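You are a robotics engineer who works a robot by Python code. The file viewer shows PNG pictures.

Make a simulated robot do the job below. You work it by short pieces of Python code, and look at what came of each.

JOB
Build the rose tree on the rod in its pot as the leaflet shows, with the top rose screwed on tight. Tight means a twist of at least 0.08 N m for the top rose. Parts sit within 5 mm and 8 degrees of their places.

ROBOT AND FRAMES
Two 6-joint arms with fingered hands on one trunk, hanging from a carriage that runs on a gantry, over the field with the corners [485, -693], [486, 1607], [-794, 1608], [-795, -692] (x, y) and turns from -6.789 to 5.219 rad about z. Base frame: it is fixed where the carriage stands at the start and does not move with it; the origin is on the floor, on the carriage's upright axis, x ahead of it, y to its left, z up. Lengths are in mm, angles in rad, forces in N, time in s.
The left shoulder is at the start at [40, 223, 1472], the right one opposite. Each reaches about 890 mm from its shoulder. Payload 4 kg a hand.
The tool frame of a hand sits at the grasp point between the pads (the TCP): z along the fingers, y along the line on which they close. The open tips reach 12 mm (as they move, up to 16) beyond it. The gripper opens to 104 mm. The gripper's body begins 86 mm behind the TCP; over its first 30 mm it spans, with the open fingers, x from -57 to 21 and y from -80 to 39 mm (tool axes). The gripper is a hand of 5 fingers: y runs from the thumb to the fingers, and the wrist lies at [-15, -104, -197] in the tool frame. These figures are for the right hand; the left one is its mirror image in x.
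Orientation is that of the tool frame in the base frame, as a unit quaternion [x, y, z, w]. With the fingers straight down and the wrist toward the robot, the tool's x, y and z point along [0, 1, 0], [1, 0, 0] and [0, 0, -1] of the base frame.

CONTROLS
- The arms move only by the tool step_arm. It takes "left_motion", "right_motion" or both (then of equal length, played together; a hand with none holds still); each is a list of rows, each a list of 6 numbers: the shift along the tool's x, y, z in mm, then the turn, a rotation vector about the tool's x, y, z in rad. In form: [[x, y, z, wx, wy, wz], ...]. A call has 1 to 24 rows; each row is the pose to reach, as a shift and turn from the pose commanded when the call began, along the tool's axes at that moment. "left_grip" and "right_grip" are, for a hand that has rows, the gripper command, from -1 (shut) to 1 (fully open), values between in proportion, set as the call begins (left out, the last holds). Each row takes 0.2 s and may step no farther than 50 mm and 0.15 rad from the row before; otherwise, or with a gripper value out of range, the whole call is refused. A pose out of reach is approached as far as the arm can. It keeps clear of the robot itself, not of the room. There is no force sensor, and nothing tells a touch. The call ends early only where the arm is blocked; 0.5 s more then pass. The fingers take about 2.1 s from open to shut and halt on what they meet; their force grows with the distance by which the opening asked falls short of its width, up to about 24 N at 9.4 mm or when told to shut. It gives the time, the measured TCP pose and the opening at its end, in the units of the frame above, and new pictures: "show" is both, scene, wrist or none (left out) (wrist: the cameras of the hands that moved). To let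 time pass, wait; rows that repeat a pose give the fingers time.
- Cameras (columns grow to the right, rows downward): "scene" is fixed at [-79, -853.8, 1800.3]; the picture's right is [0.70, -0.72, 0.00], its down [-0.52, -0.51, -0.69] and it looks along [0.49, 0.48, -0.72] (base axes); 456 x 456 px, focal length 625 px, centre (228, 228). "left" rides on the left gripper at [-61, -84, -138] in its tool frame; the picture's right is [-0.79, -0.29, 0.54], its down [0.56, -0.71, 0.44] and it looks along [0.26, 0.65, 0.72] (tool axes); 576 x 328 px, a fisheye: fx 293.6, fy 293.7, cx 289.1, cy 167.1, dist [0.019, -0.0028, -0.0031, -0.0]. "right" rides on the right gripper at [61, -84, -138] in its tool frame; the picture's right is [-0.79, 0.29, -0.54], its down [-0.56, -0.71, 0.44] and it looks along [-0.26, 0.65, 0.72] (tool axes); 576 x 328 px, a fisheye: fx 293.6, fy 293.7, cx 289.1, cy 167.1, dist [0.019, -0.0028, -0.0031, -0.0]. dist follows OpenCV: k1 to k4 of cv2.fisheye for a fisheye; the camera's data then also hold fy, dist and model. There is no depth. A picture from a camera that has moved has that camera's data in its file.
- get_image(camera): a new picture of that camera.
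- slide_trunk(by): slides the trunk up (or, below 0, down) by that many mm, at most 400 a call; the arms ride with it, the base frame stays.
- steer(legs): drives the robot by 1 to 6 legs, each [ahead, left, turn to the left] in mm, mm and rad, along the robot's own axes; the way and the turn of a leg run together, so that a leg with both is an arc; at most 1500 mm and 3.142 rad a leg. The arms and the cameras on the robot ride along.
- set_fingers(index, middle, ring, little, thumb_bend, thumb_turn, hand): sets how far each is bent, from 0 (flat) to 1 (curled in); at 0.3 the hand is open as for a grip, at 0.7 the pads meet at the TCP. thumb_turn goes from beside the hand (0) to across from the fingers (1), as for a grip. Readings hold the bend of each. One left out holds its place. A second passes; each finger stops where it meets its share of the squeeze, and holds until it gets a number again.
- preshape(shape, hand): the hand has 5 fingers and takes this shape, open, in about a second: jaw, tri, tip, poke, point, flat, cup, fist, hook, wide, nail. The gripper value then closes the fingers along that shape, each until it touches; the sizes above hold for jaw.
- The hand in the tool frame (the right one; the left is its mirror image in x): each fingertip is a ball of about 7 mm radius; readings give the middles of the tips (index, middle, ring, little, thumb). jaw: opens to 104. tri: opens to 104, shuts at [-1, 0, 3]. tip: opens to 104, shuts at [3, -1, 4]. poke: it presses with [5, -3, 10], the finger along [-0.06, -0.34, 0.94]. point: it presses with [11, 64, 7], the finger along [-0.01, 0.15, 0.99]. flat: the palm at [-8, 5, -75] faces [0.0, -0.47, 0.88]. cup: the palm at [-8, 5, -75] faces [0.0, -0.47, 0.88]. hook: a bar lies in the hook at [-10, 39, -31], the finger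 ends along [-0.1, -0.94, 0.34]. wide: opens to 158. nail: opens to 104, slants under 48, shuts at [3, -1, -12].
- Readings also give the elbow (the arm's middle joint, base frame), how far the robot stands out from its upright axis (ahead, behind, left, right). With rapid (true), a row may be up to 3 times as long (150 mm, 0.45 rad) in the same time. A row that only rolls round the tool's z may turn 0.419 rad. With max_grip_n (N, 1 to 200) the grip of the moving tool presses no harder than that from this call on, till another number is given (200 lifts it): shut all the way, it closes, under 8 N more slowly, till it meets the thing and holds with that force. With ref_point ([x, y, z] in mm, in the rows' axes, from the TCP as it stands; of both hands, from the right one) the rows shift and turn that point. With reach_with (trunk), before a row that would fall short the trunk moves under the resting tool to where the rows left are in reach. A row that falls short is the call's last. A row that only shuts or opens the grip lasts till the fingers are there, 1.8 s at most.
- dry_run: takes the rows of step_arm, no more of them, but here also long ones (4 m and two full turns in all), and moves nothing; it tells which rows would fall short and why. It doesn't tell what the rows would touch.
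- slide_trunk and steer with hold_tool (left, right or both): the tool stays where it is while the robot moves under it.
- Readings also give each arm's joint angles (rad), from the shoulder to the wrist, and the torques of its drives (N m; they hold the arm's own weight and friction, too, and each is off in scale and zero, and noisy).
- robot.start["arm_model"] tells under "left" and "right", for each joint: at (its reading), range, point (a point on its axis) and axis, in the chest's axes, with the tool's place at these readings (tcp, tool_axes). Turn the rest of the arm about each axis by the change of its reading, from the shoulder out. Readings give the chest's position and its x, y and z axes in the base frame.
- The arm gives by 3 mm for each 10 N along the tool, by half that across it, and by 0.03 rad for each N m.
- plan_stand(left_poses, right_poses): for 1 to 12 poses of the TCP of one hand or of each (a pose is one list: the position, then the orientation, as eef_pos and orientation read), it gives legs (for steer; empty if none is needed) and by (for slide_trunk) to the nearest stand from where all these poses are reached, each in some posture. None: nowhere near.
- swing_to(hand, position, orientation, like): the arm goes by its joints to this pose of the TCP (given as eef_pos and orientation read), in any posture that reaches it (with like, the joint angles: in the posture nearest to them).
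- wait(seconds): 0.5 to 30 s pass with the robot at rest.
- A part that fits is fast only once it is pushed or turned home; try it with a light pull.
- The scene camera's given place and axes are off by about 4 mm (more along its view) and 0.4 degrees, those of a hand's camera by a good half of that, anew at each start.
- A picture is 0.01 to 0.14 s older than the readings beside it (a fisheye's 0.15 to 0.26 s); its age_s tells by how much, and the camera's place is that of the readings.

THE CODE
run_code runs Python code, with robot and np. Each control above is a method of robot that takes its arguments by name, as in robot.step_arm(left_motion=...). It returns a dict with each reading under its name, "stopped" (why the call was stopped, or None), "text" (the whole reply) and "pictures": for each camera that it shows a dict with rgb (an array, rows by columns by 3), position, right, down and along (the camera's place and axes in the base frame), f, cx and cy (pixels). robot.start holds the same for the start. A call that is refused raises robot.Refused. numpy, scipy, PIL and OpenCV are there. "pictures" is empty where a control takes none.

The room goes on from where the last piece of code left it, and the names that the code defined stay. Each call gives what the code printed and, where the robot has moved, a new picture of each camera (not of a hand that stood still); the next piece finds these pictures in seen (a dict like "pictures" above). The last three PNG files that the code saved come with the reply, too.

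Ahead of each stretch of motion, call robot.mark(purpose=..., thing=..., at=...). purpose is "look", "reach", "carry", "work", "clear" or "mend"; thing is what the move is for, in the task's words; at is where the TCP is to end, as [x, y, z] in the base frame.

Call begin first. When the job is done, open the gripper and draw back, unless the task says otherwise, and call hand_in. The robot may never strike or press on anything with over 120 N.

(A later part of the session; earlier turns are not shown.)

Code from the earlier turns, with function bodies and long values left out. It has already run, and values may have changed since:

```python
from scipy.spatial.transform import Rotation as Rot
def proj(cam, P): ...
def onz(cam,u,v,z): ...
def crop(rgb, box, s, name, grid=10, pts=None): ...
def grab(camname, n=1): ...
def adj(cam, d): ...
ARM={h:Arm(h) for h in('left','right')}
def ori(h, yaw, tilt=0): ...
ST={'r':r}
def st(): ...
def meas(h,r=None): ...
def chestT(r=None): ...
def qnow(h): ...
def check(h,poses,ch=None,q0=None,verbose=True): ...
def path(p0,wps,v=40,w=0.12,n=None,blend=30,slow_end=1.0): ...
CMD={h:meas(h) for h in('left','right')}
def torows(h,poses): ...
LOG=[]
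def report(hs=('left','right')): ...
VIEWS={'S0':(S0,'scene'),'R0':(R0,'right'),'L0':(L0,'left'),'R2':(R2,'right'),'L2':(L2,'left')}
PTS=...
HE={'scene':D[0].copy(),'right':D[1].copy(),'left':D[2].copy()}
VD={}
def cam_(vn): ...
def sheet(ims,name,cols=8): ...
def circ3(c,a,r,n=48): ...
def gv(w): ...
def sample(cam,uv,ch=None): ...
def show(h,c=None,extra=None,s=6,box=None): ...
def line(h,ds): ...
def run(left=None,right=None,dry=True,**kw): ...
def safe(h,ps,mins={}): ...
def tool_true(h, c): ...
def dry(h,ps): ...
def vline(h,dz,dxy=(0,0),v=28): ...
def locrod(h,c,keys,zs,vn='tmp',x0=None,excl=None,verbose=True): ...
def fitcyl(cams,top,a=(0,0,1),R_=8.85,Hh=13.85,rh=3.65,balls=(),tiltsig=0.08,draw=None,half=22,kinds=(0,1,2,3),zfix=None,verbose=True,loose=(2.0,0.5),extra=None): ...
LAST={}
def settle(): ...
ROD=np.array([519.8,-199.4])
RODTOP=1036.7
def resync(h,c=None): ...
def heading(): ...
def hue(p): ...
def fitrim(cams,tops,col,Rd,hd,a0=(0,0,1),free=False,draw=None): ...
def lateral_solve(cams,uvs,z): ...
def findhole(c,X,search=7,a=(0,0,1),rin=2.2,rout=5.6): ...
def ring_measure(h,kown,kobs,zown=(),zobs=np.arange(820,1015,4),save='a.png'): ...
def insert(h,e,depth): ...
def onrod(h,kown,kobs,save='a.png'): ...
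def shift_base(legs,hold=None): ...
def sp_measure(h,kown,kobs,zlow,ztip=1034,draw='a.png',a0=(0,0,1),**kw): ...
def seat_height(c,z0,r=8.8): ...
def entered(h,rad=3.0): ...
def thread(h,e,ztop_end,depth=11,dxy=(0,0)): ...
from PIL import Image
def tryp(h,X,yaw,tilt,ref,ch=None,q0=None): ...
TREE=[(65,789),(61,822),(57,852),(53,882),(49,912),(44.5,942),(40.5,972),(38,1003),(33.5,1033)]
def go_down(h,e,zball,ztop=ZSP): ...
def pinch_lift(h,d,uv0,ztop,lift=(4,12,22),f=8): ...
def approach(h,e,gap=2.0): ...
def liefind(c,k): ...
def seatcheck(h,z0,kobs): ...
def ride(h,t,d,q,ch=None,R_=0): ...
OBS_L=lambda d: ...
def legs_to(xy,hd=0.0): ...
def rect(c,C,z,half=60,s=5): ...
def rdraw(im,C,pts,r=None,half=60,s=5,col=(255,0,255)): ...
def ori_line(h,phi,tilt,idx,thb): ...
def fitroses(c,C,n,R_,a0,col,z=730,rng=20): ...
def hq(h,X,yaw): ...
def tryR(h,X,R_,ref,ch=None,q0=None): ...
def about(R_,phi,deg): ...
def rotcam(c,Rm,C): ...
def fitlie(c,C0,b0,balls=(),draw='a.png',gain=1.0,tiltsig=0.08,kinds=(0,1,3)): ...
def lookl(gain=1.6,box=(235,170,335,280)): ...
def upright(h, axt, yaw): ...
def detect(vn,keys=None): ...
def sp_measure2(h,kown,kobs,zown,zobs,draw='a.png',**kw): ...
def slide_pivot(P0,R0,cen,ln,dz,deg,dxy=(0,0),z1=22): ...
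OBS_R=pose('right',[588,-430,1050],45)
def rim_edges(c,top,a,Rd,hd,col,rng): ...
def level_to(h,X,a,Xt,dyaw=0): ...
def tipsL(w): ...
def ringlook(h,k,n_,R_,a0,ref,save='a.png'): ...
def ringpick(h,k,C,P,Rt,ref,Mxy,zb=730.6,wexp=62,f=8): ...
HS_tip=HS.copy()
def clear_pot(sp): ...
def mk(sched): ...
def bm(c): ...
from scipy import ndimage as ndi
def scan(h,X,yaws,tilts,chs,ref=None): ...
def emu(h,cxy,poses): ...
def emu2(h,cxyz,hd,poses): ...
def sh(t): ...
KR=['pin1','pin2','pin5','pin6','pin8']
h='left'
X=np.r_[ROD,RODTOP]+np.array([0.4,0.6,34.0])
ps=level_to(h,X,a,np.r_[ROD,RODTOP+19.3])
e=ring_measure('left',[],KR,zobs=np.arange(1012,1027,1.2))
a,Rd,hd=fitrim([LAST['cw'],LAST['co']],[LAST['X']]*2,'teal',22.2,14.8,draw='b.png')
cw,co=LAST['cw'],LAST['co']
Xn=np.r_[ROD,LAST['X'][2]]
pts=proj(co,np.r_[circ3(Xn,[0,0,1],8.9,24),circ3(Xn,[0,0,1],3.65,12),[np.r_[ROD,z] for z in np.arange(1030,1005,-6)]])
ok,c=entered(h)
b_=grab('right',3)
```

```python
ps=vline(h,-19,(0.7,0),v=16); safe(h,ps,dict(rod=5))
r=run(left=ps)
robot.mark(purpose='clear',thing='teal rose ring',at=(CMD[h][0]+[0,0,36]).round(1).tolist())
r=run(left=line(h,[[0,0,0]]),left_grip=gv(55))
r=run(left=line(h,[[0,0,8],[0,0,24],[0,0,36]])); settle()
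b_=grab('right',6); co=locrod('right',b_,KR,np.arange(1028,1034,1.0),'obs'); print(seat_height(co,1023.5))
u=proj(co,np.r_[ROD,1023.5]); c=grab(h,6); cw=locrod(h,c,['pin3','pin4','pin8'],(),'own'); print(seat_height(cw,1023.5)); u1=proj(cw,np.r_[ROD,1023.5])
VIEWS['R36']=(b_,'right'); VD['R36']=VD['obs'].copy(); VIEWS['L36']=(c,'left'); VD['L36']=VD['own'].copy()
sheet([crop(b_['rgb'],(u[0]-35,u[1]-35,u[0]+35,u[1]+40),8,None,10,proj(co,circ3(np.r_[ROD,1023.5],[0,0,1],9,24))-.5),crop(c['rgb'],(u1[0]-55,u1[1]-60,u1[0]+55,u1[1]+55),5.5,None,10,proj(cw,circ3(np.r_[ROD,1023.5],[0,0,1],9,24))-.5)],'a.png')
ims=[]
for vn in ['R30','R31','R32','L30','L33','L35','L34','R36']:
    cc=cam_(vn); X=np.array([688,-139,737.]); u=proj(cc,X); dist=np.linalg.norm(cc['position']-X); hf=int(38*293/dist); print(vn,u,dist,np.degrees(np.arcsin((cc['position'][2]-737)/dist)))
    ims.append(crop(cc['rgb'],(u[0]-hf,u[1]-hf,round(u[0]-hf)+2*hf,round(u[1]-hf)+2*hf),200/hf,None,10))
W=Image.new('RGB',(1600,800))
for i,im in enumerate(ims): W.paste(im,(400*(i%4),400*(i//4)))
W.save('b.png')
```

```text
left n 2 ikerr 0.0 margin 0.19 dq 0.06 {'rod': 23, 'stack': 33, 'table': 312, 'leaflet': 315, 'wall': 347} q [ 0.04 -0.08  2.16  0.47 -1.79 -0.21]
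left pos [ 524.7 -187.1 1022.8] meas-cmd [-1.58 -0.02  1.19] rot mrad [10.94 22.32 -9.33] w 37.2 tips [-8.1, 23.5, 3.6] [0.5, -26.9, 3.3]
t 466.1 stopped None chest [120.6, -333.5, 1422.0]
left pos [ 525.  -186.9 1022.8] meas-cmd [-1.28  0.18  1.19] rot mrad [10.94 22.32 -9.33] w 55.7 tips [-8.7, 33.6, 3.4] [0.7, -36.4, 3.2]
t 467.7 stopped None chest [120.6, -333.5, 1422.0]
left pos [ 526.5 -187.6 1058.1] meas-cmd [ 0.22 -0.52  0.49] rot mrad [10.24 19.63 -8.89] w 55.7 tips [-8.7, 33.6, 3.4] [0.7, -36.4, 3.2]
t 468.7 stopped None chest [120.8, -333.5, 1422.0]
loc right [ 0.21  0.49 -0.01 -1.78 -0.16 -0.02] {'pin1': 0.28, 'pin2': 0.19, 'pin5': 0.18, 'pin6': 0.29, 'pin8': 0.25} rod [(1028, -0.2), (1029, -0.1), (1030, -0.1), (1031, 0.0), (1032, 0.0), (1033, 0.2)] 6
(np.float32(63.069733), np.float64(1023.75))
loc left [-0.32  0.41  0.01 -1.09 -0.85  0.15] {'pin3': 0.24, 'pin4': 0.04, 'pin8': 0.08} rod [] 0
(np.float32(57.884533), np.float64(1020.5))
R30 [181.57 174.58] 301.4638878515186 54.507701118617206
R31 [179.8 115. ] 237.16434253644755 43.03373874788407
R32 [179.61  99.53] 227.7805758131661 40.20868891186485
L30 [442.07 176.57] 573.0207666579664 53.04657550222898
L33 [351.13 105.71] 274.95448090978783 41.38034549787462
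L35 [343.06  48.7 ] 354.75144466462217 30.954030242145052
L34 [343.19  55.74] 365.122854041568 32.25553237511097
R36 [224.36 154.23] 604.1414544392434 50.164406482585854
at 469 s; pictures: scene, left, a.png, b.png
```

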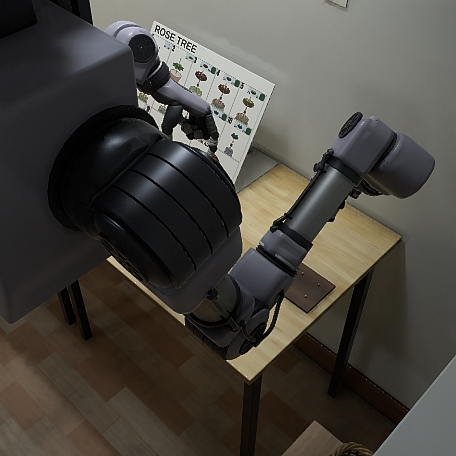

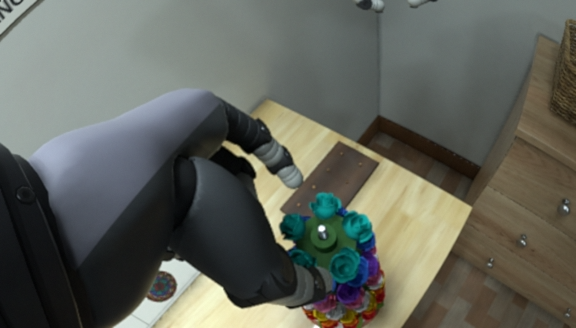

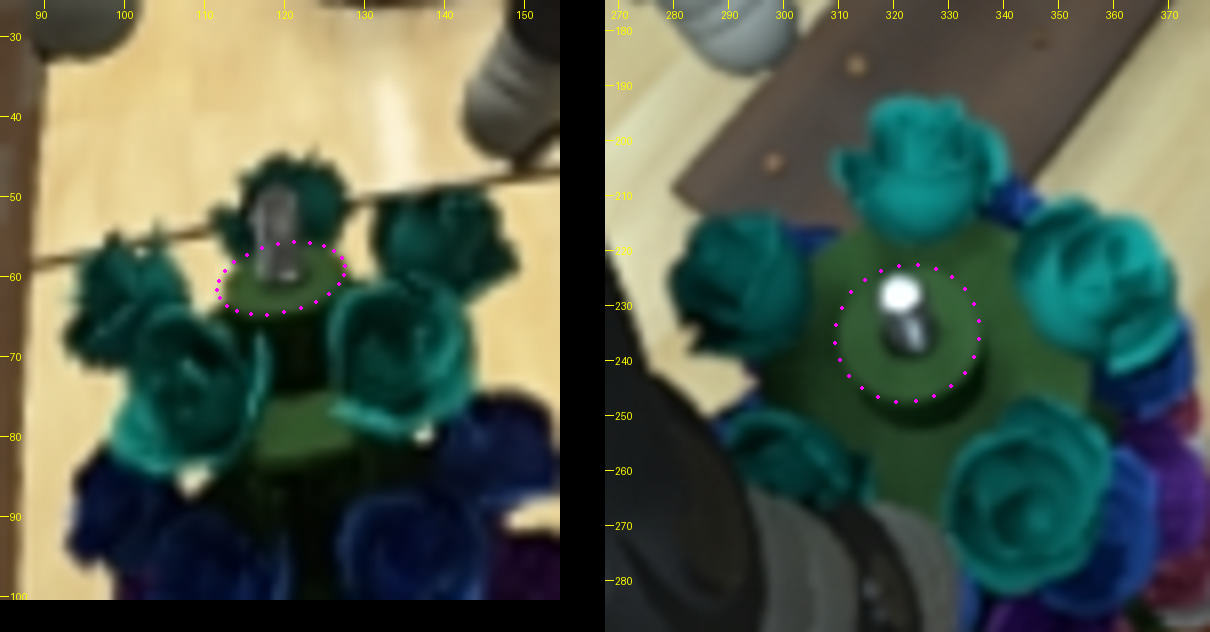

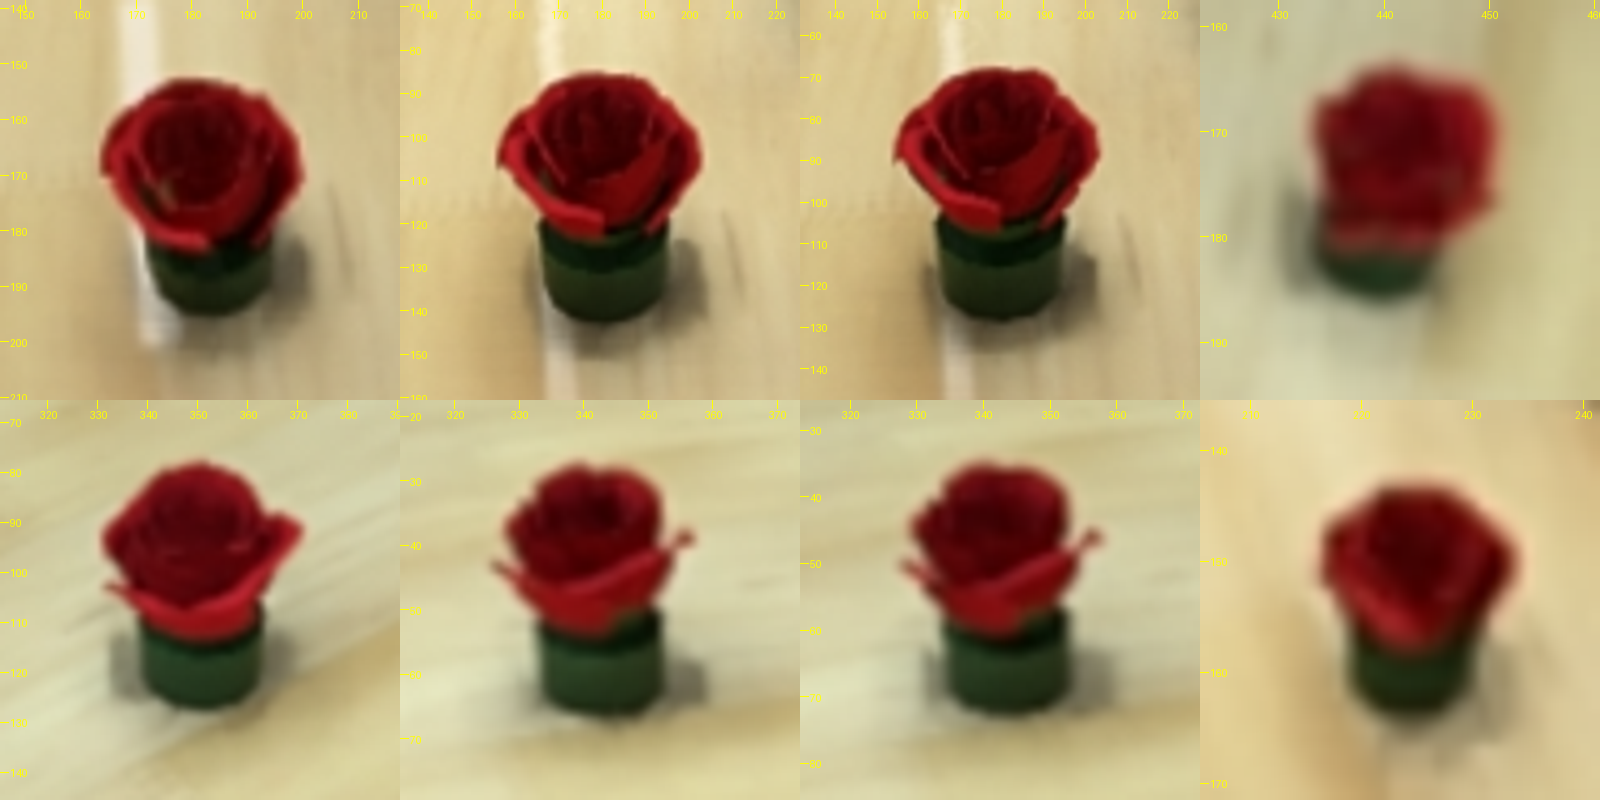

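```python
PTS['hub']=np.r_[ROD,1023.6]; STACK=TREE[:9]
vns=['R30','R31','R32','L33','L35','L34']
def masks(cc,X):
    u=proj(cc,X); dist=np.linalg.norm(cc['position']-X); hf=int(38*293/dist); S=4
    box=(int(u[0]-hf),int(u[1]-hf),int(u[0]+hf),int(u[1]+hf))
    im=np.array(Image.fromarray(cc['rgb']).crop(box).resize(((box[2]-box[0])*S,(box[3]-box[1])*S),Image.BICUBIC)).astype(float)
    bg=np.median(im[...,1]); m=im[...,1]<0.5*(bg+35)
    return m,box,S,im
X0=np.array([688,-139,737.]); MS={v:masks(cam_(v),X0) for v in vns}
xs=np.arange(664,712,0.6); ys=np.arange(-163,-115,0.6); zs=np.arange(718,768,1.5)
G=np.stack(np.meshgrid(xs,ys,zs,indexing='ij'),-1).reshape(-1,3); ok=np.ones(len(G),bool)
for v in vns:
    m,box,S,_=MS[v]; uv=proj(cam_(v),G); i=((uv[:,0]+.5-box[0])*S).astype(int); j=((uv[:,1]+.5-box[1])*S).astype(int)
    ins=(i>=0)&(j>=0)&(i<m.shape[1])&(j<m.shape[0]); o=np.zeros(len(G),bool); o[ins]=m[j[ins],i[ins]]; ok&=o
V=ok.reshape(len(xs),len(ys),len(zs))
for k,z in enumerate(zs):
    if V[:,:,k].sum()>10:
        i,j=np.nonzero(V[:,:,k]); print('%.1f c (%.1f %.1f) r_eq %.1f  x %.1f..%.1f y %.1f..%.1f'%(z-717.3,xs[i].mean(),ys[j].mean(),np.sqrt(len(i)*.36/np.pi),xs[i].min(),xs[i].max(),ys[j].min(),ys[j].max()))
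print({k:robot.start[k] for k in robot.start if 'chest' in k or 'trunk' in k}); print([k for k in st()])
print(st()['left_joint_torques'] if 'left_joint_torques' in st() else '')
```

```text
0.7 c (691.2 -141.1) r_eq 13.8  x 677.2..706.0 y -154.0..-127.0
2.2 c (690.9 -140.7) r_eq 13.9  x 677.2..705.4 y -153.4..-126.4
3.7 c (690.5 -140.4) r_eq 14.0  x 676.6..705.4 y -154.0..-125.8
5.2 c (690.1 -140.1) r_eq 14.1  x 676.0..705.4 y -154.0..-125.8
6.7 c (689.6 -139.8) r_eq 14.0  x 676.0..705.4 y -153.4..-125.2
8.2 c (689.4 -139.5) r_eq 13.8  x 676.0..704.8 y -152.8..-124.6
9.7 c (689.1 -139.3) r_eq 13.7  x 675.4..704.8 y -153.4..-124.6
11.2 c (688.8 -139.0) r_eq 13.5  x 673.6..704.8 y -154.6..-124.0
12.7 c (688.6 -138.8) r_eq 13.6  x 672.4..704.2 y -155.2..-123.4
14.2 c (688.6 -138.6) r_eq 13.6  x 671.2..704.2 y -155.8..-123.4
15.7 c (688.6 -138.3) r_eq 13.7  x 670.6..704.2 y -156.4..-123.4
17.2 c (688.5 -138.1) r_eq 13.9  x 670.6..703.6 y -156.4..-123.4
18.7 c (688.5 -137.8) r_eq 14.2  x 670.6..704.2 y -156.4..-124.0
20.2 c (688.5 -137.6) r_eq 14.4  x 670.6..705.4 y -158.8..-124.0
21.7 c (688.6 -137.5) r_eq 14.8  x 670.6..706.0 y -159.4..-124.6
23.2 c (688.6 -137.4) r_eq 15.2  x 670.6..706.6 y -158.8..-124.6
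24.7 c (688.7 -137.4) r_eq 15.5  x 670.6..706.6 y -158.2..-124.6
26.2 c (688.7 -137.4) r_eq 15.8  x 670.6..706.0 y -157.6..-123.4
27.7 c (688.7 -137.4) r_eq 16.0  x 670.6..706.0 y -157.0..-122.8
29.2 c (688.7 -137.4) r_eq 16.1  x 670.6..705.4 y -156.4..-122.2
30.7 c (688.9 -137.6) r_eq 16.2  x 671.2..705.4 y -155.2..-121.6
32.2 c (688.9 -137.9) r_eq 16.0  x 671.2..705.4 y -154.6..-122.2
33.7 c (688.9 -138.3) r_eq 15.7  x 671.2..704.8 y -154.0..-124.0
35.2 c (688.8 -138.7) r_eq 15.4  x 671.2..704.8 y -152.8..-124.0
36.7 c (688.6 -139.1) r_eq 14.8  x 671.2..704.8 y -152.2..-124.6
38.2 c (688.2 -139.4) r_eq 13.9  x 671.8..704.2 y -151.0..-125.8
39.7 c (687.4 -139.6) r_eq 12.9  x 671.8..702.4 y -150.4..-127.0
41.2 c (686.7 -139.8) r_eq 11.7  x 671.8..700.6 y -149.2..-128.8
42.7 c (686.0 -140.0) r_eq 10.2  x 672.4..698.2 y -148.6..-131.2
44.2 c (685.2 -140.3) r_eq 8.4  x 672.4..695.8 y -147.4..-133.0
45.7 c (684.7 -140.5) r_eq 6.3  x 676.6..693.4 y -146.2..-134.8
47.2 c (683.3 -141.0) r_eq 4.2  x 677.8..689.2 y -145.0..-137.2
48.7 c (681.8 -142.1) r_eq 1.9  x 679.6..683.8 y -143.8..-140.2
{'trunk travel left (down, up)': [-645.0, 155.0], 'chest position': [0.7, 0.4, 1471.7], 'chest axes': [[1.0, 0.0, 0.0], [0.0, 1.0, 0.0], [0.0, 0.0, 1.0]]}
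['stopped', 'text', 'time', 'left_eef_pos', 'left_orientation', 'left_gripper_width', 'left_shape', 'left_bend', 'left_fingertips', 'left_joint angles', 'left_joint torques', 'left_elbow', 'right_eef_pos', 'right_orientation', 'right_gripper_width', 'right_shape', 'right_bend', 'right_fingertips', 'right_joint angles', 'right_joint torques', 'right_elbow', 'trunk travel left (down, up)', 'robot x, y, heading', 'stands out', 'chest position', 'chest axes', 'pictures']
at 469 s; pictures: none, as the robot has not moved
```

```python
from scipy.optimize import least_squares
def base_edges(cc,C,R_):
    v=cc['position'][:2]-C[:2]; ph=np.arctan2(v[1],v[0]); out=[]
    for t in ph+np.linspace(-1.3,1.3,27):
        dr=np.array([np.cos(t),np.sin(t),0]); rs=np.linspace(R_-3.5,R_+3.5,57); p=sample(cc,proj(cc,C+np.outer(rs,dr))[None])[0][:,0]
        g=np.gradient(ndi.gaussian_filter1d(p,2)); i=g.argmax(); out.append((C+rs[i]*dr)[:2])
    return np.array(out)
for v in vns:
    cc=cam_(v); C=np.array([688.5,-139,717.3]); R_=11.5
    for it in range(3):
        E=base_edges(cc,C,R_); s=least_squares(lambda x:np.linalg.norm(E-x[:2],axis=1)-x[2],np.r_[C[:2],R_],loss='cauchy',f_scale=.3); C[:2]=s.x[:2]; R_=s.x[2]
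    print(v,s.x)
C=np.array([688.5,-139,717.3]); ims=[]
for vn in ['R31','R32','L33','L35']:
    cc=cam_(vn); X=C+[0,0,20]; u=proj(cc,X); dist=np.linalg.norm(cc['position']-X); hf=int(32*293/dist)
    pts=proj(cc,np.r_[circ3(C,[0,0,1],11.5,30),circ3(C+[0,0,14],[0,0,1],11.5,30),circ3(C+[0,0,38],[0,0,1],11,30)])
    im=crop((255*(cc['rgb']/255.)**0.6).astype(np.uint8),(u[0]-hf,u[1]-hf,round(u[0]-hf)+2*hf,round(u[1]-hf)+2*hf),300/hf,None,10,pts-.5); ims.append(im)
W=Image.new('RGB',(1200,1200))
for i,im in enumerate(ims): W.paste(im,(600*(i%2),600*(i//2)))
W.save('a.png')
```

```text
R30 [ 689.57 -140.53   12.06]
R31 [ 688.55 -139.87   11.73]
R32 [ 688.08 -139.54   11.68]
L33 [ 688.95 -140.01   11.44]
L35 [ 688.35 -138.78   11.27]
L34 [ 689.45 -140.14   11.71]
at 469 s; pictures: a.png
```

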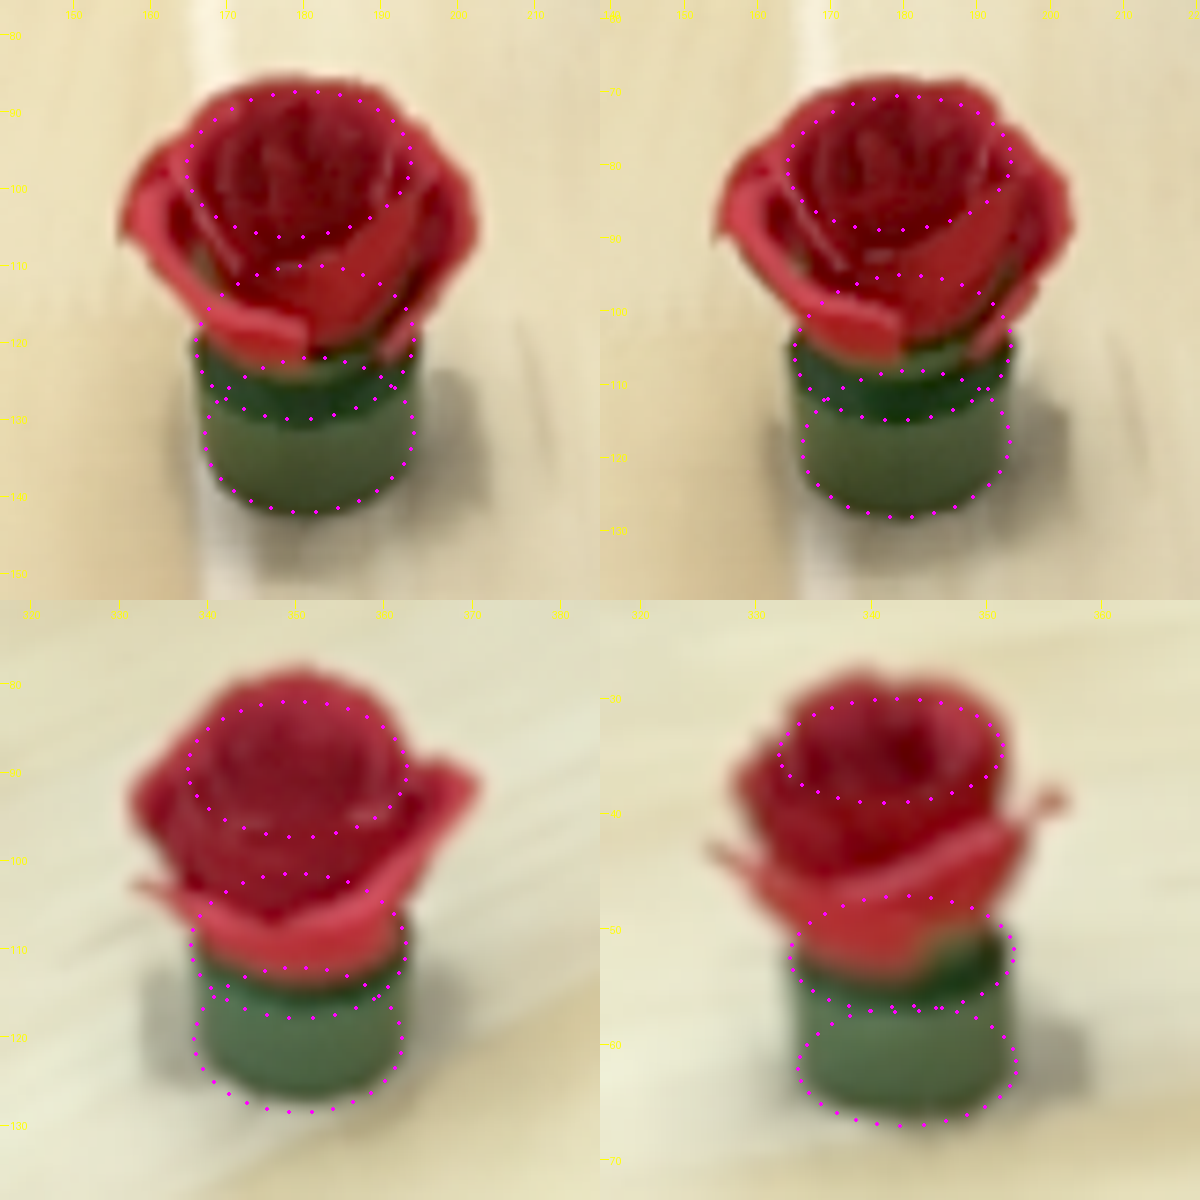

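```python
ch0,Rc0=chestT(); print(ch0, st()['trunk travel left (down, up)'], st()['left_joint torques'])
def yawscan(h,cxyz,X,y0=-30,verbose=True):
    a=ARM[h]; c=np.array(cxyz,float); out={}
    q0=qnow(h)
    for k in range(6):
        q0,e=a.ik(np.array(X)-c,ori(h,y0,0),q0)
    for sg in(1,-1):
        q=q0.copy()
        for y in np.arange(y0,y0+sg*330,sg*10):
            q2,e=a.ik(np.array(X)-c,ori(h,y,0),q)
            if e>0.3: break
            out[int(y)]=(q2,abs(q2-q).max()); q=q2
    return dict(sorted(out.items()))
for cxyz in [(120,-334,1422),(120,-334,1530),(120,-334,1620),(120,-400,1620),(120,-450,1620),(60,-400,1620),(170,-450,1620)]:
    o=yawscan('left',cxyz,np.r_[ROD,1050]); ks=list(o)
    if not ks: print(cxyz,'none'); continue
    print(cxyz,ks[0],ks[-1],'maxdq %.2f'%max(v[1] for v in o.values()))
    for y in ks[::4]+[ks[-1]]: print('    ',y,o[y][0].round(2))
```

```text
[ 120.6 -333.5 1422. ] [-595.0, 205.0] [11.33, -2.16, 1.15, 5.0, -0.05, 0.62, 0.2]
(120, -334, 1422) none
(120, -334, 1530) -100 -30 maxdq 0.14
     -100 [ 0.15 -0.12  1.81  0.58 -2.   -1.49]
     -60 [-0.04 -0.18  2.01  0.38 -1.63 -1.  ]
     -30 [-0.16 -0.37  2.06  0.03 -1.36 -0.68]
(120, -334, 1620) -130 -10 maxdq 0.19
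     -130 [ 0.29 -0.16  1.3   0.39 -1.96 -2.11]
     -90 [ 0.09 -0.09  1.59  0.56 -1.66 -1.51]
     -50 [-0.11 -0.17  1.78  0.35 -1.27 -0.96]
     -10 [-0.23 -0.38  1.76 -0.18 -0.9  -0.32]
     -10 [-0.23 -0.38  1.76 -0.18 -0.9  -0.32]
(120, -400, 1620) -130 60 maxdq 0.25
     -130 [ 0.29 -0.01  1.31  0.52 -2.   -2.14]
     -90 [ 0.09  0.09  1.59  0.74 -1.66 -1.5 ]
     -50 [-0.12  0.04  1.79  0.54 -1.26 -0.92]
     -10 [-0.23 -0.17  1.82 -0.01 -0.96 -0.27]
     30 [-0.22 -0.35  1.65 -0.73 -0.87  0.66]
     60 [-0.13 -0.4   1.49 -1.04 -1.11  1.29]
(120, -450, 1620) -130 150 maxdq 0.23
     -130 [ 0.3   0.1   1.29  0.61 -2.   -2.17]
     -90 [ 0.09  0.22  1.56  0.87 -1.64 -1.52]
     -50 [-0.12  0.2   1.78  0.69 -1.22 -0.9 ]
     -10 [-0.23 -0.01  1.83  0.12 -0.96 -0.22]
     30 [-0.22 -0.21  1.69 -0.58 -0.92  0.64]
     70 [-0.08 -0.29  1.49 -0.94 -1.25  1.41]
     110 [ 0.13 -0.27  1.25 -0.86 -1.68  2.02]
     150 [ 0.32 -0.19  1.08 -0.46 -1.99  2.67]
     150 [ 0.32 -0.19  1.08 -0.46 -1.99  2.67]
(60, -400, 1620) -180 160 maxdq 0.25
     -180 [ 0.67 -0.16  0.6  -0.04 -1.91 -3.  ]
     -140 [ 0.57 -0.04  0.87  0.4  -1.91 -2.37]
     -100 [ 0.34  0.06  1.26  0.69 -1.71 -1.71]
     -60 [ 0.11  0.06  1.56  0.62 -1.34 -1.09]
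     -20 [-0.04 -0.1   1.66  0.15 -1.02 -0.42]
     20 [-0.06 -0.28  1.54 -0.55 -0.88  0.47]
     60 [ 0.05 -0.35  1.31 -0.99 -1.16  1.34]
     100 [ 0.28 -0.34  1.01 -0.93 -1.58  2.  ]
     140 [ 0.53 -0.27  0.72 -0.54 -1.85  2.66]
     160 [ 0.62 -0.22  0.62 -0.29 -1.89  2.98]
(170, -450, 1620) -120 140 maxdq 0.23
     -120 [ 0.09  0.16  1.57  0.75 -1.95 -1.95]
     -80 [-0.12  0.27  1.78  0.9  -1.5  -1.34]
     -40 [-0.31  0.19  1.93  0.59 -1.1  -0.72]
     0 [-0.38 -0.07  1.92 -0.05 -0.89 -0.03]
     40 [-0.34 -0.27  1.76 -0.73 -0.93  0.84]
     80 [-0.18 -0.33  1.57 -0.99 -1.32  1.55]
     120 [ 0.03 -0.29  1.38 -0.83 -1.78  2.14]
     140 [ 0.13 -0.24  1.31 -0.64 -1.96  2.45]
at 469 s; pictures: none, as the robot has not moved
```

```python
def emu3(h,cxyz,poses):
    t=robot.dry_run(**{h+'_motion':torows(h,[(ch0+(P-np.array(cxyz)),R_) for P,R_ in poses])})['text'].split('\n')[0]
    return 'OK' if t.startswith('every') else t[t.find('row'):t.find('row')+110]
XT=np.r_[ROD,1050]
for cxyz in [(60,-420,1620),(60,-450,1620),(80,-450,1620),(80,-480,1620),(60,-480,1620),(40,-450,1600),(60,-450,1570)]:
    up=list(range(-30,171,10)); dn=list(range(-30,-181,-10))
    print(cxyz,'\n  up',emu3('left',cxyz,[(XT,ori('left',y,0)) for y in up]),'\n  dn',emu3('left',cxyz,[(XT,ori('left',y,0)) for y in dn]),'\n  obs',emu3('right',cxyz,[OBS_R]))
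```

```text
(60, -420, 1620) 
  up row 6, 7, 8, 9, 10, 11, 12, 13, 14, 15, 16, 17, 18, 19, 20, 21 (row 6: the arm would meet the robot's body; sh 
  dn OK 
  obs row 1 (row 1: the arm would meet the robot's body; short by 152.0 mm and 0.0 rad; another posture of the arm r
(60, -450, 1620) 
  up row 8, 9, 10, 11, 12, 13, 14, 15, 16, 17, 18, 19, 20, 21 (row 8: the arm would meet the robot's body; short by 
  dn row 16 (row 16: joint 6 at its end (1 is at the shoulder); short by 2.0 mm and 0.07 rad; no clear posture reac 
  obs row 1 (row 1: the arm would meet the robot's body; short by 191.0 mm and 0.0 rad; another posture of the arm r
(80, -450, 1620) 
  up row 8, 9, 10, 11, 12, 13, 14, 15, 16, 17, 18, 19, 20, 21 (row 8: the arm would meet the robot's body; short by 
  dn row 16 (row 16: joint 5, 6 at its end (1 is at the shoulder); short by 1.0 mm and 0.07 rad; no clear posture r 
  obs row 1 (row 1: the arm would meet the robot's body; short by 190.0 mm and 0.0 rad; another posture of the arm r
(80, -480, 1620) 
  up row 12, 13, 14, 15, 16, 17, 18, 19, 20, 21 (row 12: the arm would meet the robot's body; short by 0.0 mm and 0 
  dn row 16 (row 16: joint 5, 6 at its end (1 is at the shoulder); short by 2.0 mm and 0.105 rad; no clear posture  
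  obs row 1 (row 1: the arm would meet the robot's body; short by 216.0 mm and 0.0 rad; another posture of the arm r
(60, -480, 1620) 
  up row 13, 14, 15, 16, 17, 18, 19, 20, 21 (row 13: the arm would meet the robot's body; short by 0.0 mm and 0.175 
  dn row 16 (row 16: joint 6 at its end (1 is at the shoulder); short by 2.0 mm and 0.105 rad; no clear posture rea 
  obs row 1 (row 1: the arm would meet the robot's body; short by 218.0 mm and 0.0 rad; another posture of the arm r
(40, -450, 1600) 
  up row 8, 9, 10, 11, 12, 13, 14, 15, 16, 17, 18, 19, 20, 21 (row 8: the arm would meet the robot's body; short by 
  dn row 16 (row 16: joint 6 at its end (1 is at the shoulder); short by 2.0 mm and 0.052 rad; no clear posture rea 
  obs row 1 (row 1: the arm would meet the robot's body; short by 180.0 mm and 0.0 rad; another posture of the arm r
(60, -450, 1570) 
  up row 7, 8, 9, 10, 11, 12, 13, 14, 15, 16, 17, 18, 19, 20, 21 (row 7: the arm would meet the robot's body; short 
  dn row 11, 12, 13, 14, 15, 16 (row 11: joint 5 at its end (1 is at the shoulder); short by 1.0 mm and 0.175 rad;  
  obs row 1 (row 1: the arm would meet the robot's body; short by 162.0 mm and 0.0 rad; another posture of the arm r
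at 469 s; pictures: scene
```

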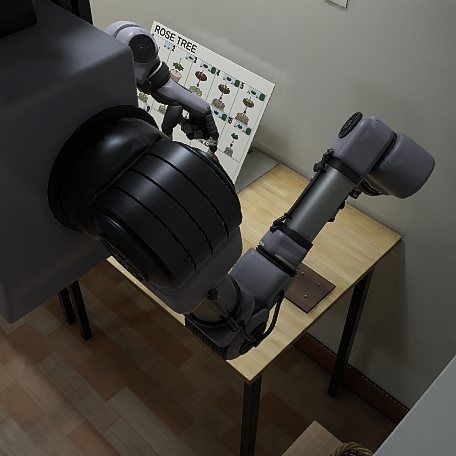

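```python
for cxyz in [(60,-500,1620),(60,-520,1620),(70,-540,1620)]:
    up=list(range(-30,171,10)); dn=list(range(-30,-181,-10))
    print(cxyz,'\n  up',emu3('left',cxyz,[(XT,ori('left',y,0)) for y in up]),'\n  dn',emu3('left',cxyz,[(XT,ori('left',y,0)) for y in dn]))
TR=np.array([688.6,-139.8,717.3])
HS_tri=np.r_[HS_tip,[[-10,32,-25,9],[-10,37,-60,11],[9,22,3,8],[-10,22,3,8],[0,-22,3,8]]]
HS=HS_tri
for cz in (1422,1380,1340):
    for yw in(-25,-35,-45,-55):
        ps=[(np.r_[620,-150,1040],ori('left',yw,8)),(TR+[0,0,150],ori('left',yw,0)),(TR+[0,0,14],ori('left',yw,0))]
        ch=(np.r_[ch0[:2],cz],Rc0); pp=path(CMD['left'],ps,v=38)
        e,m,w,q=check('left',pp,ch=ch,verbose=False)
        print(cz,yw,'%.1f %.2f'%(e,m),{k:round(v) for k,v in w.items()},q.round(2),emu3('left',ch[0],ps)[:60])
```

```text
(60, -500, 1620) 
  up row 20, 21 (row 20: the arm is stretched; short by 1.0 mm and 1.763 rad; another posture of the arm reaches th 
  dn row 16 (row 16: joint 6 at its end (1 is at the shoulder); short by 1.0 mm and 0.157 rad; no clear posture rea
(60, -520, 1620) 
  up row 20, 21 (row 20: the arm is stretched; short by 1.0 mm and 1.85 rad; another posture of the arm reaches the 
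  dn row 16 (row 16: joint 6 at its end (1 is at the shoulder); short by 2.0 mm and 0.192 rad; no clear posture rea
(70, -540, 1620) 
  up row 20, 21 (row 20: the arm is stretched; short by 3.0 mm and 1.798 rad; another posture of the arm reaches th 
  dn row 16 (row 16: joint 6 at its end (1 is at the shoulder); short by 2.0 mm and 0.209 rad; no clear posture rea
1422 -25 0.0 0.15 {'rod': 23, 'stack': 0, 'table': 2, 'leaflet': 50, 'wall': 203} [ 0.6  -0.04  0.37  0.54 -0.43 -0.86] OK
1422 -35 7.8 0.14 {'rod': 23, 'stack': 9, 'table': 2, 'leaflet': 48, 'wall': 199} [ 0.55 -0.02  0.51  0.61 -0.59 -1.04] row 3 (row 3: the arm is stretched; short by 8.0 mm and 0.0 
1422 -45 26.9 0.14 {'rod': 23, 'stack': 12, 'table': 2, 'leaflet': 48, 'wall': 196} [ 0.7   0.01  0.25  0.79 -0.62 -1.35] row 3 (row 3: the arm is stretched; short by 22.0 mm and 0.0
1422 -55 33.8 0.12 {'rod': 22, 'stack': 9, 'table': 2, 'leaflet': 50, 'wall': 195} [ 0.63  0.02  0.43  0.71 -0.8  -1.39] row 3 (row 3: the arm is stretched; short by 40.0 mm and 0.0
1380 -25 0.0 0.02 {'rod': 23, 'stack': 0, 'table': 2, 'leaflet': 50, 'wall': 203} [ 0.4  -0.06  0.85  0.33 -0.68 -0.63] OK
1380 -35 0.0 0.02 {'rod': 23, 'stack': 9, 'table': 2, 'leaflet': 48, 'wall': 199} [ 0.45 -0.02  0.8   0.49 -0.76 -0.88] OK
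1380 -45 0.0 0.01 {'rod': 23, 'stack': 12, 'table': 2, 'leaflet': 48, 'wall': 196} [ 0.53  0.    0.69  0.62 -0.83 -1.13] OK
1380 -55 0.0 0.00 {'rod': 22, 'stack': 9, 'table': 2, 'leaflet': 50, 'wall': 195} [ 0.67  0.03  0.45  0.74 -0.87 -1.4 ] OK
1340 -25 29.9 0.00 {'rod': 23, 'stack': 0, 'table': 2, 'leaflet': 50, 'wall': 203} [ 0.34 -0.06  1.08  0.27 -0.84 -0.56] OK
1340 -35 30.0 0.00 {'rod': 23, 'stack': 9, 'table': 2, 'leaflet': 48, 'wall': 199} [ 0.38 -0.03  1.04  0.41 -0.91 -0.78] OK
1340 -45 30.6 0.00 {'rod': 23, 'stack': 12, 'table': 2, 'leaflet': 48, 'wall': 196} [ 0.43 -0.    0.98  0.53 -0.99 -0.99] OK
1340 -55 34.2 0.00 {'rod': 22, 'stack': 9, 'table': 2, 'leaflet': 50, 'wall': 195} [ 0.5   0.02  0.88  0.62 -1.07 -1.19] OK
at 469 s; pictures: scene
```

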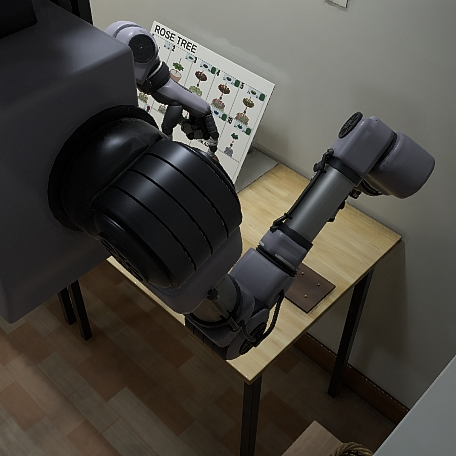

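```python
h='left'; YP=-50
ps=path(CMD[h],[(np.array([585,-150,1062.]),ori(h,-38,14)),(np.array([670,-122,990.]),ori(h,YP,3)),(np.array([688,-136,880.]),ori(h,YP,0)),(np.r_[TR[:2],850],ori(h,YP,0))],v=38,blend=16)
check(h,ps); print(dry(h,ps))
for z in (790,760,731.5): print(z,check(h,[(np.r_[TR[:2],z],ori(h,YP,0))],ch=(np.r_[ch0[:2],1362],Rc0),q0=np.array([.5,0,.8,.6,-.9,-1.2]),verbose=False))
safe(h,ps)
robot.mark(purpose='reach',thing='top rose',at=[688.6,-139.8,732])
r=robot.preshape(shape='tri',hand='left'); ST['r']=r; print(r['stopped'],r['left_fingertips'],r['left_gripper_width'])
r=run(left=ps,left_grip=gv(58)); settle()
print(st()['left_fingertips'])
```

```text
left n 11 ikerr 0.0 margin 0.14 dq 0.14 {'rod': 28, 'stack': 15, 'table': 120, 'leaflet': 101, 'wall': 195} q [ 0.42  0.01  1.12  0.54 -1.15 -1.01]
every row is in reach
790 (np.float64(0.003673246579266339), np.float64(0.4095071789460484), {'rod': np.float64(73.92995476986194), 'stack': np.float64(36.80368445914597), 'table': np.float64(60.5), 'leaflet': np.float64(73.16671125462892), 'wall': np.float64(195.434558967748)}, array([ 0.42,  0.01,  1.12,  0.54, -1.15, -1.01]))
760 (np.float64(0.0005325787334586557), np.float64(0.41084869521320544), {'rod': np.float64(73.88868580079668), 'stack': np.float64(32.949304149970615), 'table': np.float64(30.5), 'leaflet': np.float64(59.97345166699509), 'wall': np.float64(195.434558967748)}, array([ 0.45,  0.01,  0.97,  0.57, -1.05, -1.08]))
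731.5 (np.float64(0.0037051496717447115), np.float64(0.4130824477507858), {'rod': np.float64(72.39328977942107), 'stack': np.float64(29.57836833587023), 'table': np.float64(2.0), 'leaflet': np.float64(48.387694309189854), 'wall': np.float64(195.434558967748)}, array([ 0.51,  0.01,  0.78,  0.62, -0.95, -1.16]))
left n 11 ikerr 0.0 margin 0.14 dq 0.14 {'rod': 28, 'stack': 15, 'table': 120, 'leaflet': 101, 'wall': 195} q [ 0.42  0.01  1.12  0.54 -1.15 -1.01]
None [[-11.7, 59.3, 2.4], [10.4, 52.7, 3.7], [25.5, -7.1, -56.4], [42.2, -10.2, -62.0], [-0.2, -58.6, 1.8]] 94.4
left pos [ 684.9 -139.3  848.8] meas-cmd [-3.7  0.5 -1.2] rot mrad [12.12 19.31 -6.57] w 58.0 tips [-8.8, 36.7, 4.1] [0.7, -37.0, 3.0]
t 472.8 stopped None chest [120.7, -333.5, 1422.1]
[[-8.8, 36.7, 4.1], [10.7, 37.4, 4.0], [25.5, -7.1, -56.4], [42.3, -9.5, -60.9], [0.7, -37.0, 3.0]]
at 473 s; pictures: scene, left
```

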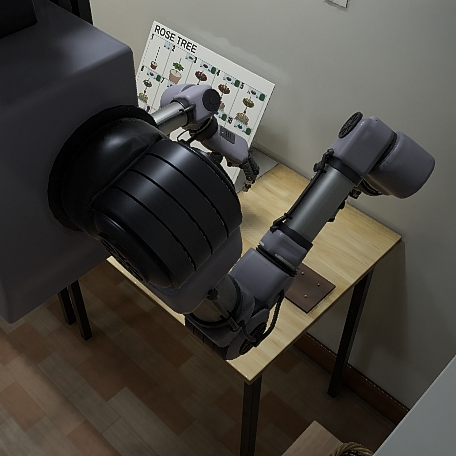

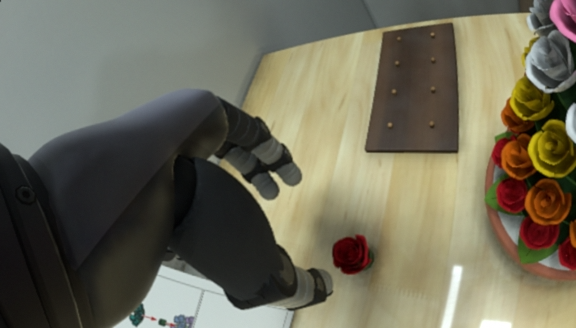

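```python
def slide(by,hold=None):
    kw={'hold_tool':hold} if hold else {}
    r=robot.slide_trunk(by=float(by),**kw); ST['r']=r; print('slide',r['stopped'],r['chest position'],[l for l in r['text'].split('\n') if 'short' in l or 'bump' in l or 'cut' in l])
    settle()
    for h in('left','right'): CMD[h]=(resync(h)[0],CMD[h][1])
    report()
slide(-65)
h='left'; c=grab(h,5); cw=locrod(h,c,['pin%d'%i for i in range(1,9)],(),'own'); P,Rt=tool_true(h,cw); print(P,Rt,meas(h)[0])
C=TR.copy(); R_=11.7
for it in range(3):
    E=base_edges(cw,C,R_); s=least_squares(lambda x:np.r_[np.linalg.norm(E-x[:2],axis=1)-x[2],(x[2]-11.7)*3],np.r_[C[:2],R_],loss='cauchy',f_scale=.3); C[:2]=s.x[:2]; R_=s.x[2]
print(s.x); u=proj(cw,C+[0,0,20])
crop((255*(c['rgb']/255.)**0.7).astype(np.uint8),(u[0]-50,u[1]-55,u[0]+50,u[1]+50),9,'a.png',10,proj(cw,np.r_[circ3(C,[0,0,1],R_,30),np.c_[E,np.full(len(E),717.3)]])-.5)
```

```text
slide None [120.5, -333.3, 1357.9] []
left pos [ 684.6 -139.7  783.8] meas-cmd [-0.81 -0.39  0.17] rot mrad [10.93 16.74 -6.57] w 58.0 tips [-8.8, 36.7, 4.1] [0.7, -37.0, 3.0]
right pos [ 590.6 -436.8  985.4] meas-cmd [-0.77 -0.71 -1.2 ] rot mrad [ 3.5  -4.55 -2.63] w 30.9 tips [8.1, 22.1, -11.9] [0.4, -23.2, -12.8]
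t 475.1 stopped None chest [120.2, -333.4, 1357.9]
loc left [ 0.4   0.37 -0.31 -0.23  0.8   0.46] {'pin1': 0.09, 'pin2': 0.03, 'pin3': 0.32, 'pin5': 0.3, 'pin6': 0.71, 'pin7': 0.29} rod [] 0
[ 685.34 -138.71  783.3 ] [[ 0.77  0.64 -0.02]
 [ 0.64 -0.77  0.01]
 [-0.01 -0.02 -1.  ]] [ 684.6 -139.7  783.8]
[ 688.85 -139.89   11.74]
at 475 s; pictures: scene, right, left, a.png
```

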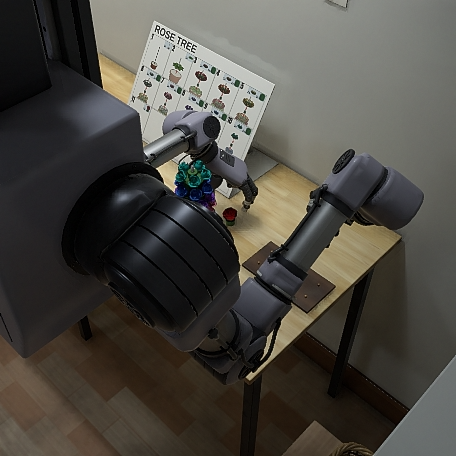

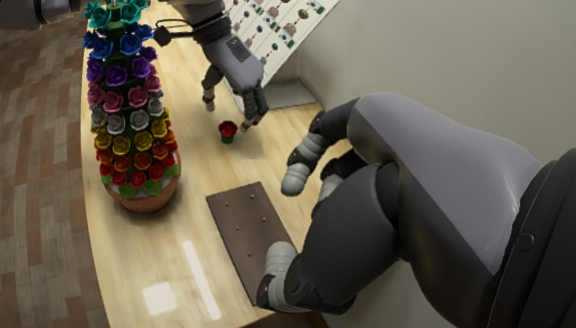

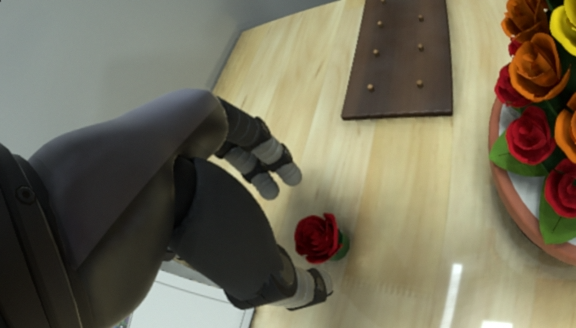

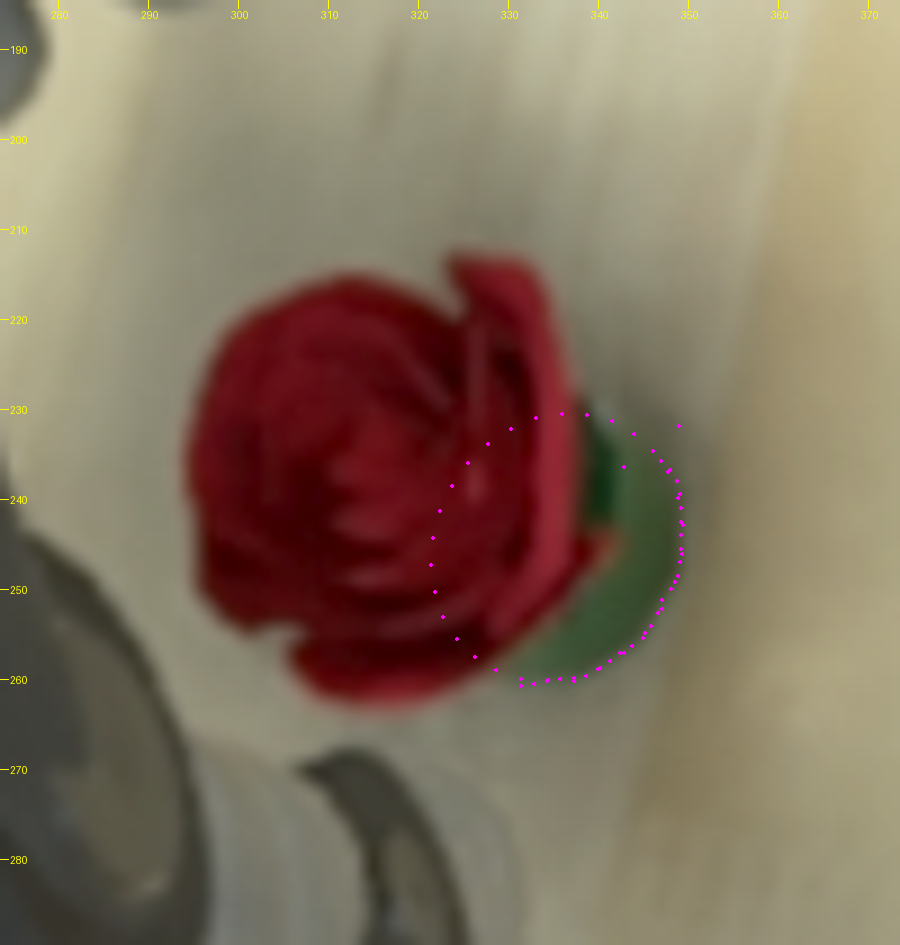

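```python
L=[l for l in LOG if l[0]=='left'][-32:]
D=np.array([Rot.from_matrix(l[2][1]@l[1][1].T).as_rotvec() for l in L]); print(D.mean(0)*1e3,D.std(0)*1e3)
Lr=[l for l in LOG if l[0]=='right'][-20:]; Dr=np.array([Rot.from_matrix(l[2][1]@l[1][1].T).as_rotvec() for l in Lr]); print(Dr.mean(0)*1e3,Dr.std(0)*1e3)
DL=Rot.from_rotvec(D.mean(0)).as_matrix()
CMD['left']=(0.5*(P+meas(h)[0]),DL@CMD['left'][1]); print(Rot.from_matrix(Rt@CMD['left'][1].T).as_rotvec()*1e3)
GC=np.array([1.7,0.5,0]); RT=ori(h,YP,0); TR=C.copy()
tgt=np.r_[C[:2],731.2]-RT@GC+(CMD[h][0]-P)
ps=path(CMD[h],[(tgt+[0,0,38],RT),(tgt,RT)],v=18,blend=6); print([p[0].round(1).tolist() for p in ps]); check(h,ps)
r=run(left=ps,left_grip=gv(50)); settle()
c=grab(h,5); cw=locrod(h,c,['pin1','pin2','pin5','pin6'],(),'own'); P,Rt=tool_true(h,cw); print(P,Rt.T@(C-P),Rt[:,2])
b_=grab('right',4); u=proj(adj(b_,HE['right']),C+[0,0,20])
sheet([crop((255*(c['rgb']/255.)**0.7).astype(np.uint8),(230,130,370,280),5,None,10,proj(cw,circ3(C,[0,0,1],11.75,30))-.5),crop(b_['rgb'],(u[0]-30,u[1]-35,u[0]+30,u[1]+25),10,None,10)],'a.png')
```

```text
[ 7.18 17.46 -5.42] [3.22 3.36 2.78]
[ 3.55  0.9  -0.44] [1.57 3.34 2.73]
[ 4.76 -0.66 -1.76]
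[[685.9, -140.2, 776.3], [686.9, -141.1, 761.7], [686.9, -141.1, 746.9], [686.9, -141.1, 736.6], [686.9, -141.1, 731.4]]
left n 5 ikerr 0.0 margin 0.41 dq 0.08 {'rod': 73, 'stack': 28, 'table': 2, 'leaflet': 50, 'wall': 197} q [ 0.49  0.01  0.83  0.61 -0.97 -1.14]
left pos [ 686.2 -141.5  732.1] meas-cmd [-0.66 -0.41  0.65] rot mrad [7.52 2.74 2.32] w 50.3 tips [-7.8, 31.2, 3.9] [0.5, -33.3, 3.4]
t 476.6 stopped None chest [120.2, -333.4, 1357.9]
loc left [ 0.42  0.43  0.39 -0.42  0.44  0.26] {'pin1': 0.37, 'pin2': 0.14, 'pin5': 0.31} rod [] 0
[ 687.4  -140.11  732.1 ] [ 1.17  0.86 14.8 ] [-0.    0.01 -1.  ]
at 477 s; pictures: scene, left, a.png
```

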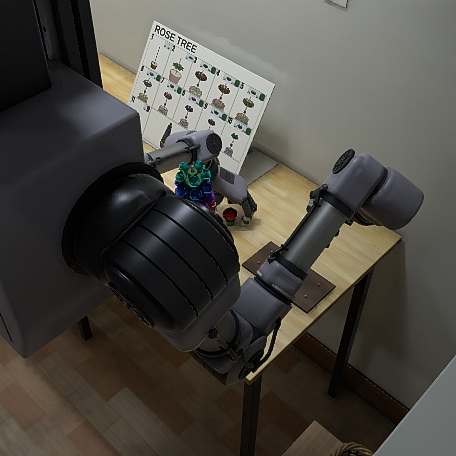

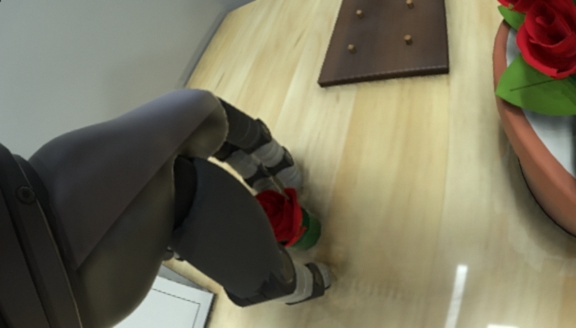

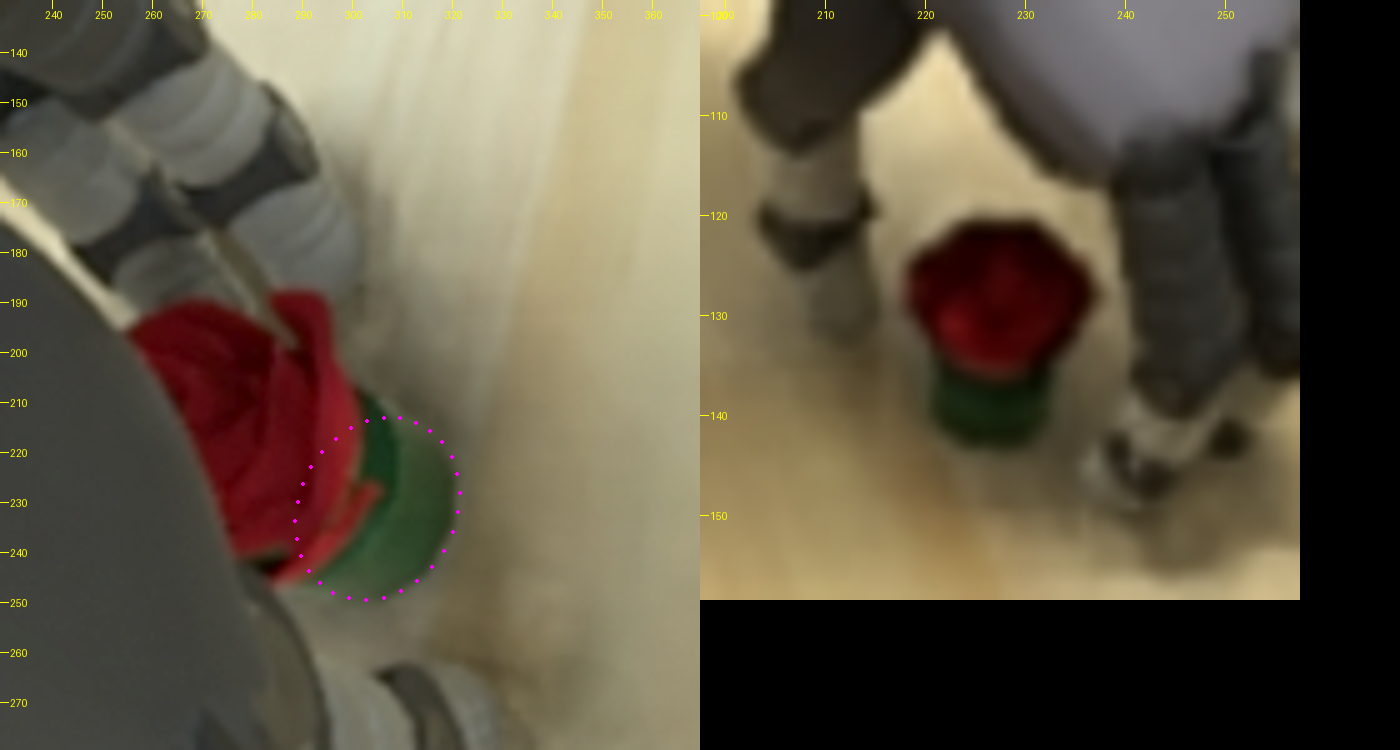

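```python
C0=c; P0,R0=P,Rt
r=run(left=line(h,[[0,0,0]]),left_grip=-1,max_grip_n=7); settle()
print(st()['left_fingertips'],st()['left_gripper_width'])
c=grab(h,5); cw=locrod(h,c,['pin1','pin2','pin5','pin6'],(),'own'); P,Rt=tool_true(h,cw); print(P,Rt.T@(C-P),Rt[:,2])
b_=grab('right',4); u=proj(adj(b_,HE['right']),C+[0,0,20])
sheet([crop((255*(c['rgb']/255.)**0.7).astype(np.uint8),(240,160,340,270),7,None,10,proj(cw,circ3(C,[0,0,1],11.75,30))-.5),crop(b_['rgb'],(u[0]-30,u[1]-35,u[0]+30,u[1]+25),10,None,10)],'a.png')
```

```text
left pos [ 686.4 -141.5  732.3] meas-cmd [-0.46 -0.41  0.85] rot mrad [7.52 2.74 2.32] w 16.8 tips [-6.9, 14.2, 3.8] [-0.2, -19.2, 3.5]
t 479.2 stopped None chest [120.3, -333.4, 1357.8]
[[-7.0, 14.1, 5.7], [10.1, 13.8, 3.1], [27.3, -6.1, -62.5], [42.2, -8.5, -68.4], [-0.2, -19.2, 3.5]] 16.1
loc left [ 0.7   0.76  0.55 -0.64  0.58  0.48] {'pin1': 0.42, 'pin2': 0.13, 'pin5': 0.38} rod [] 0
[ 687.24 -139.89  732.18] [ 1.15  1.13 14.88] [-0.    0.01 -1.  ]
at 480 s; pictures: scene, left, a.png
```

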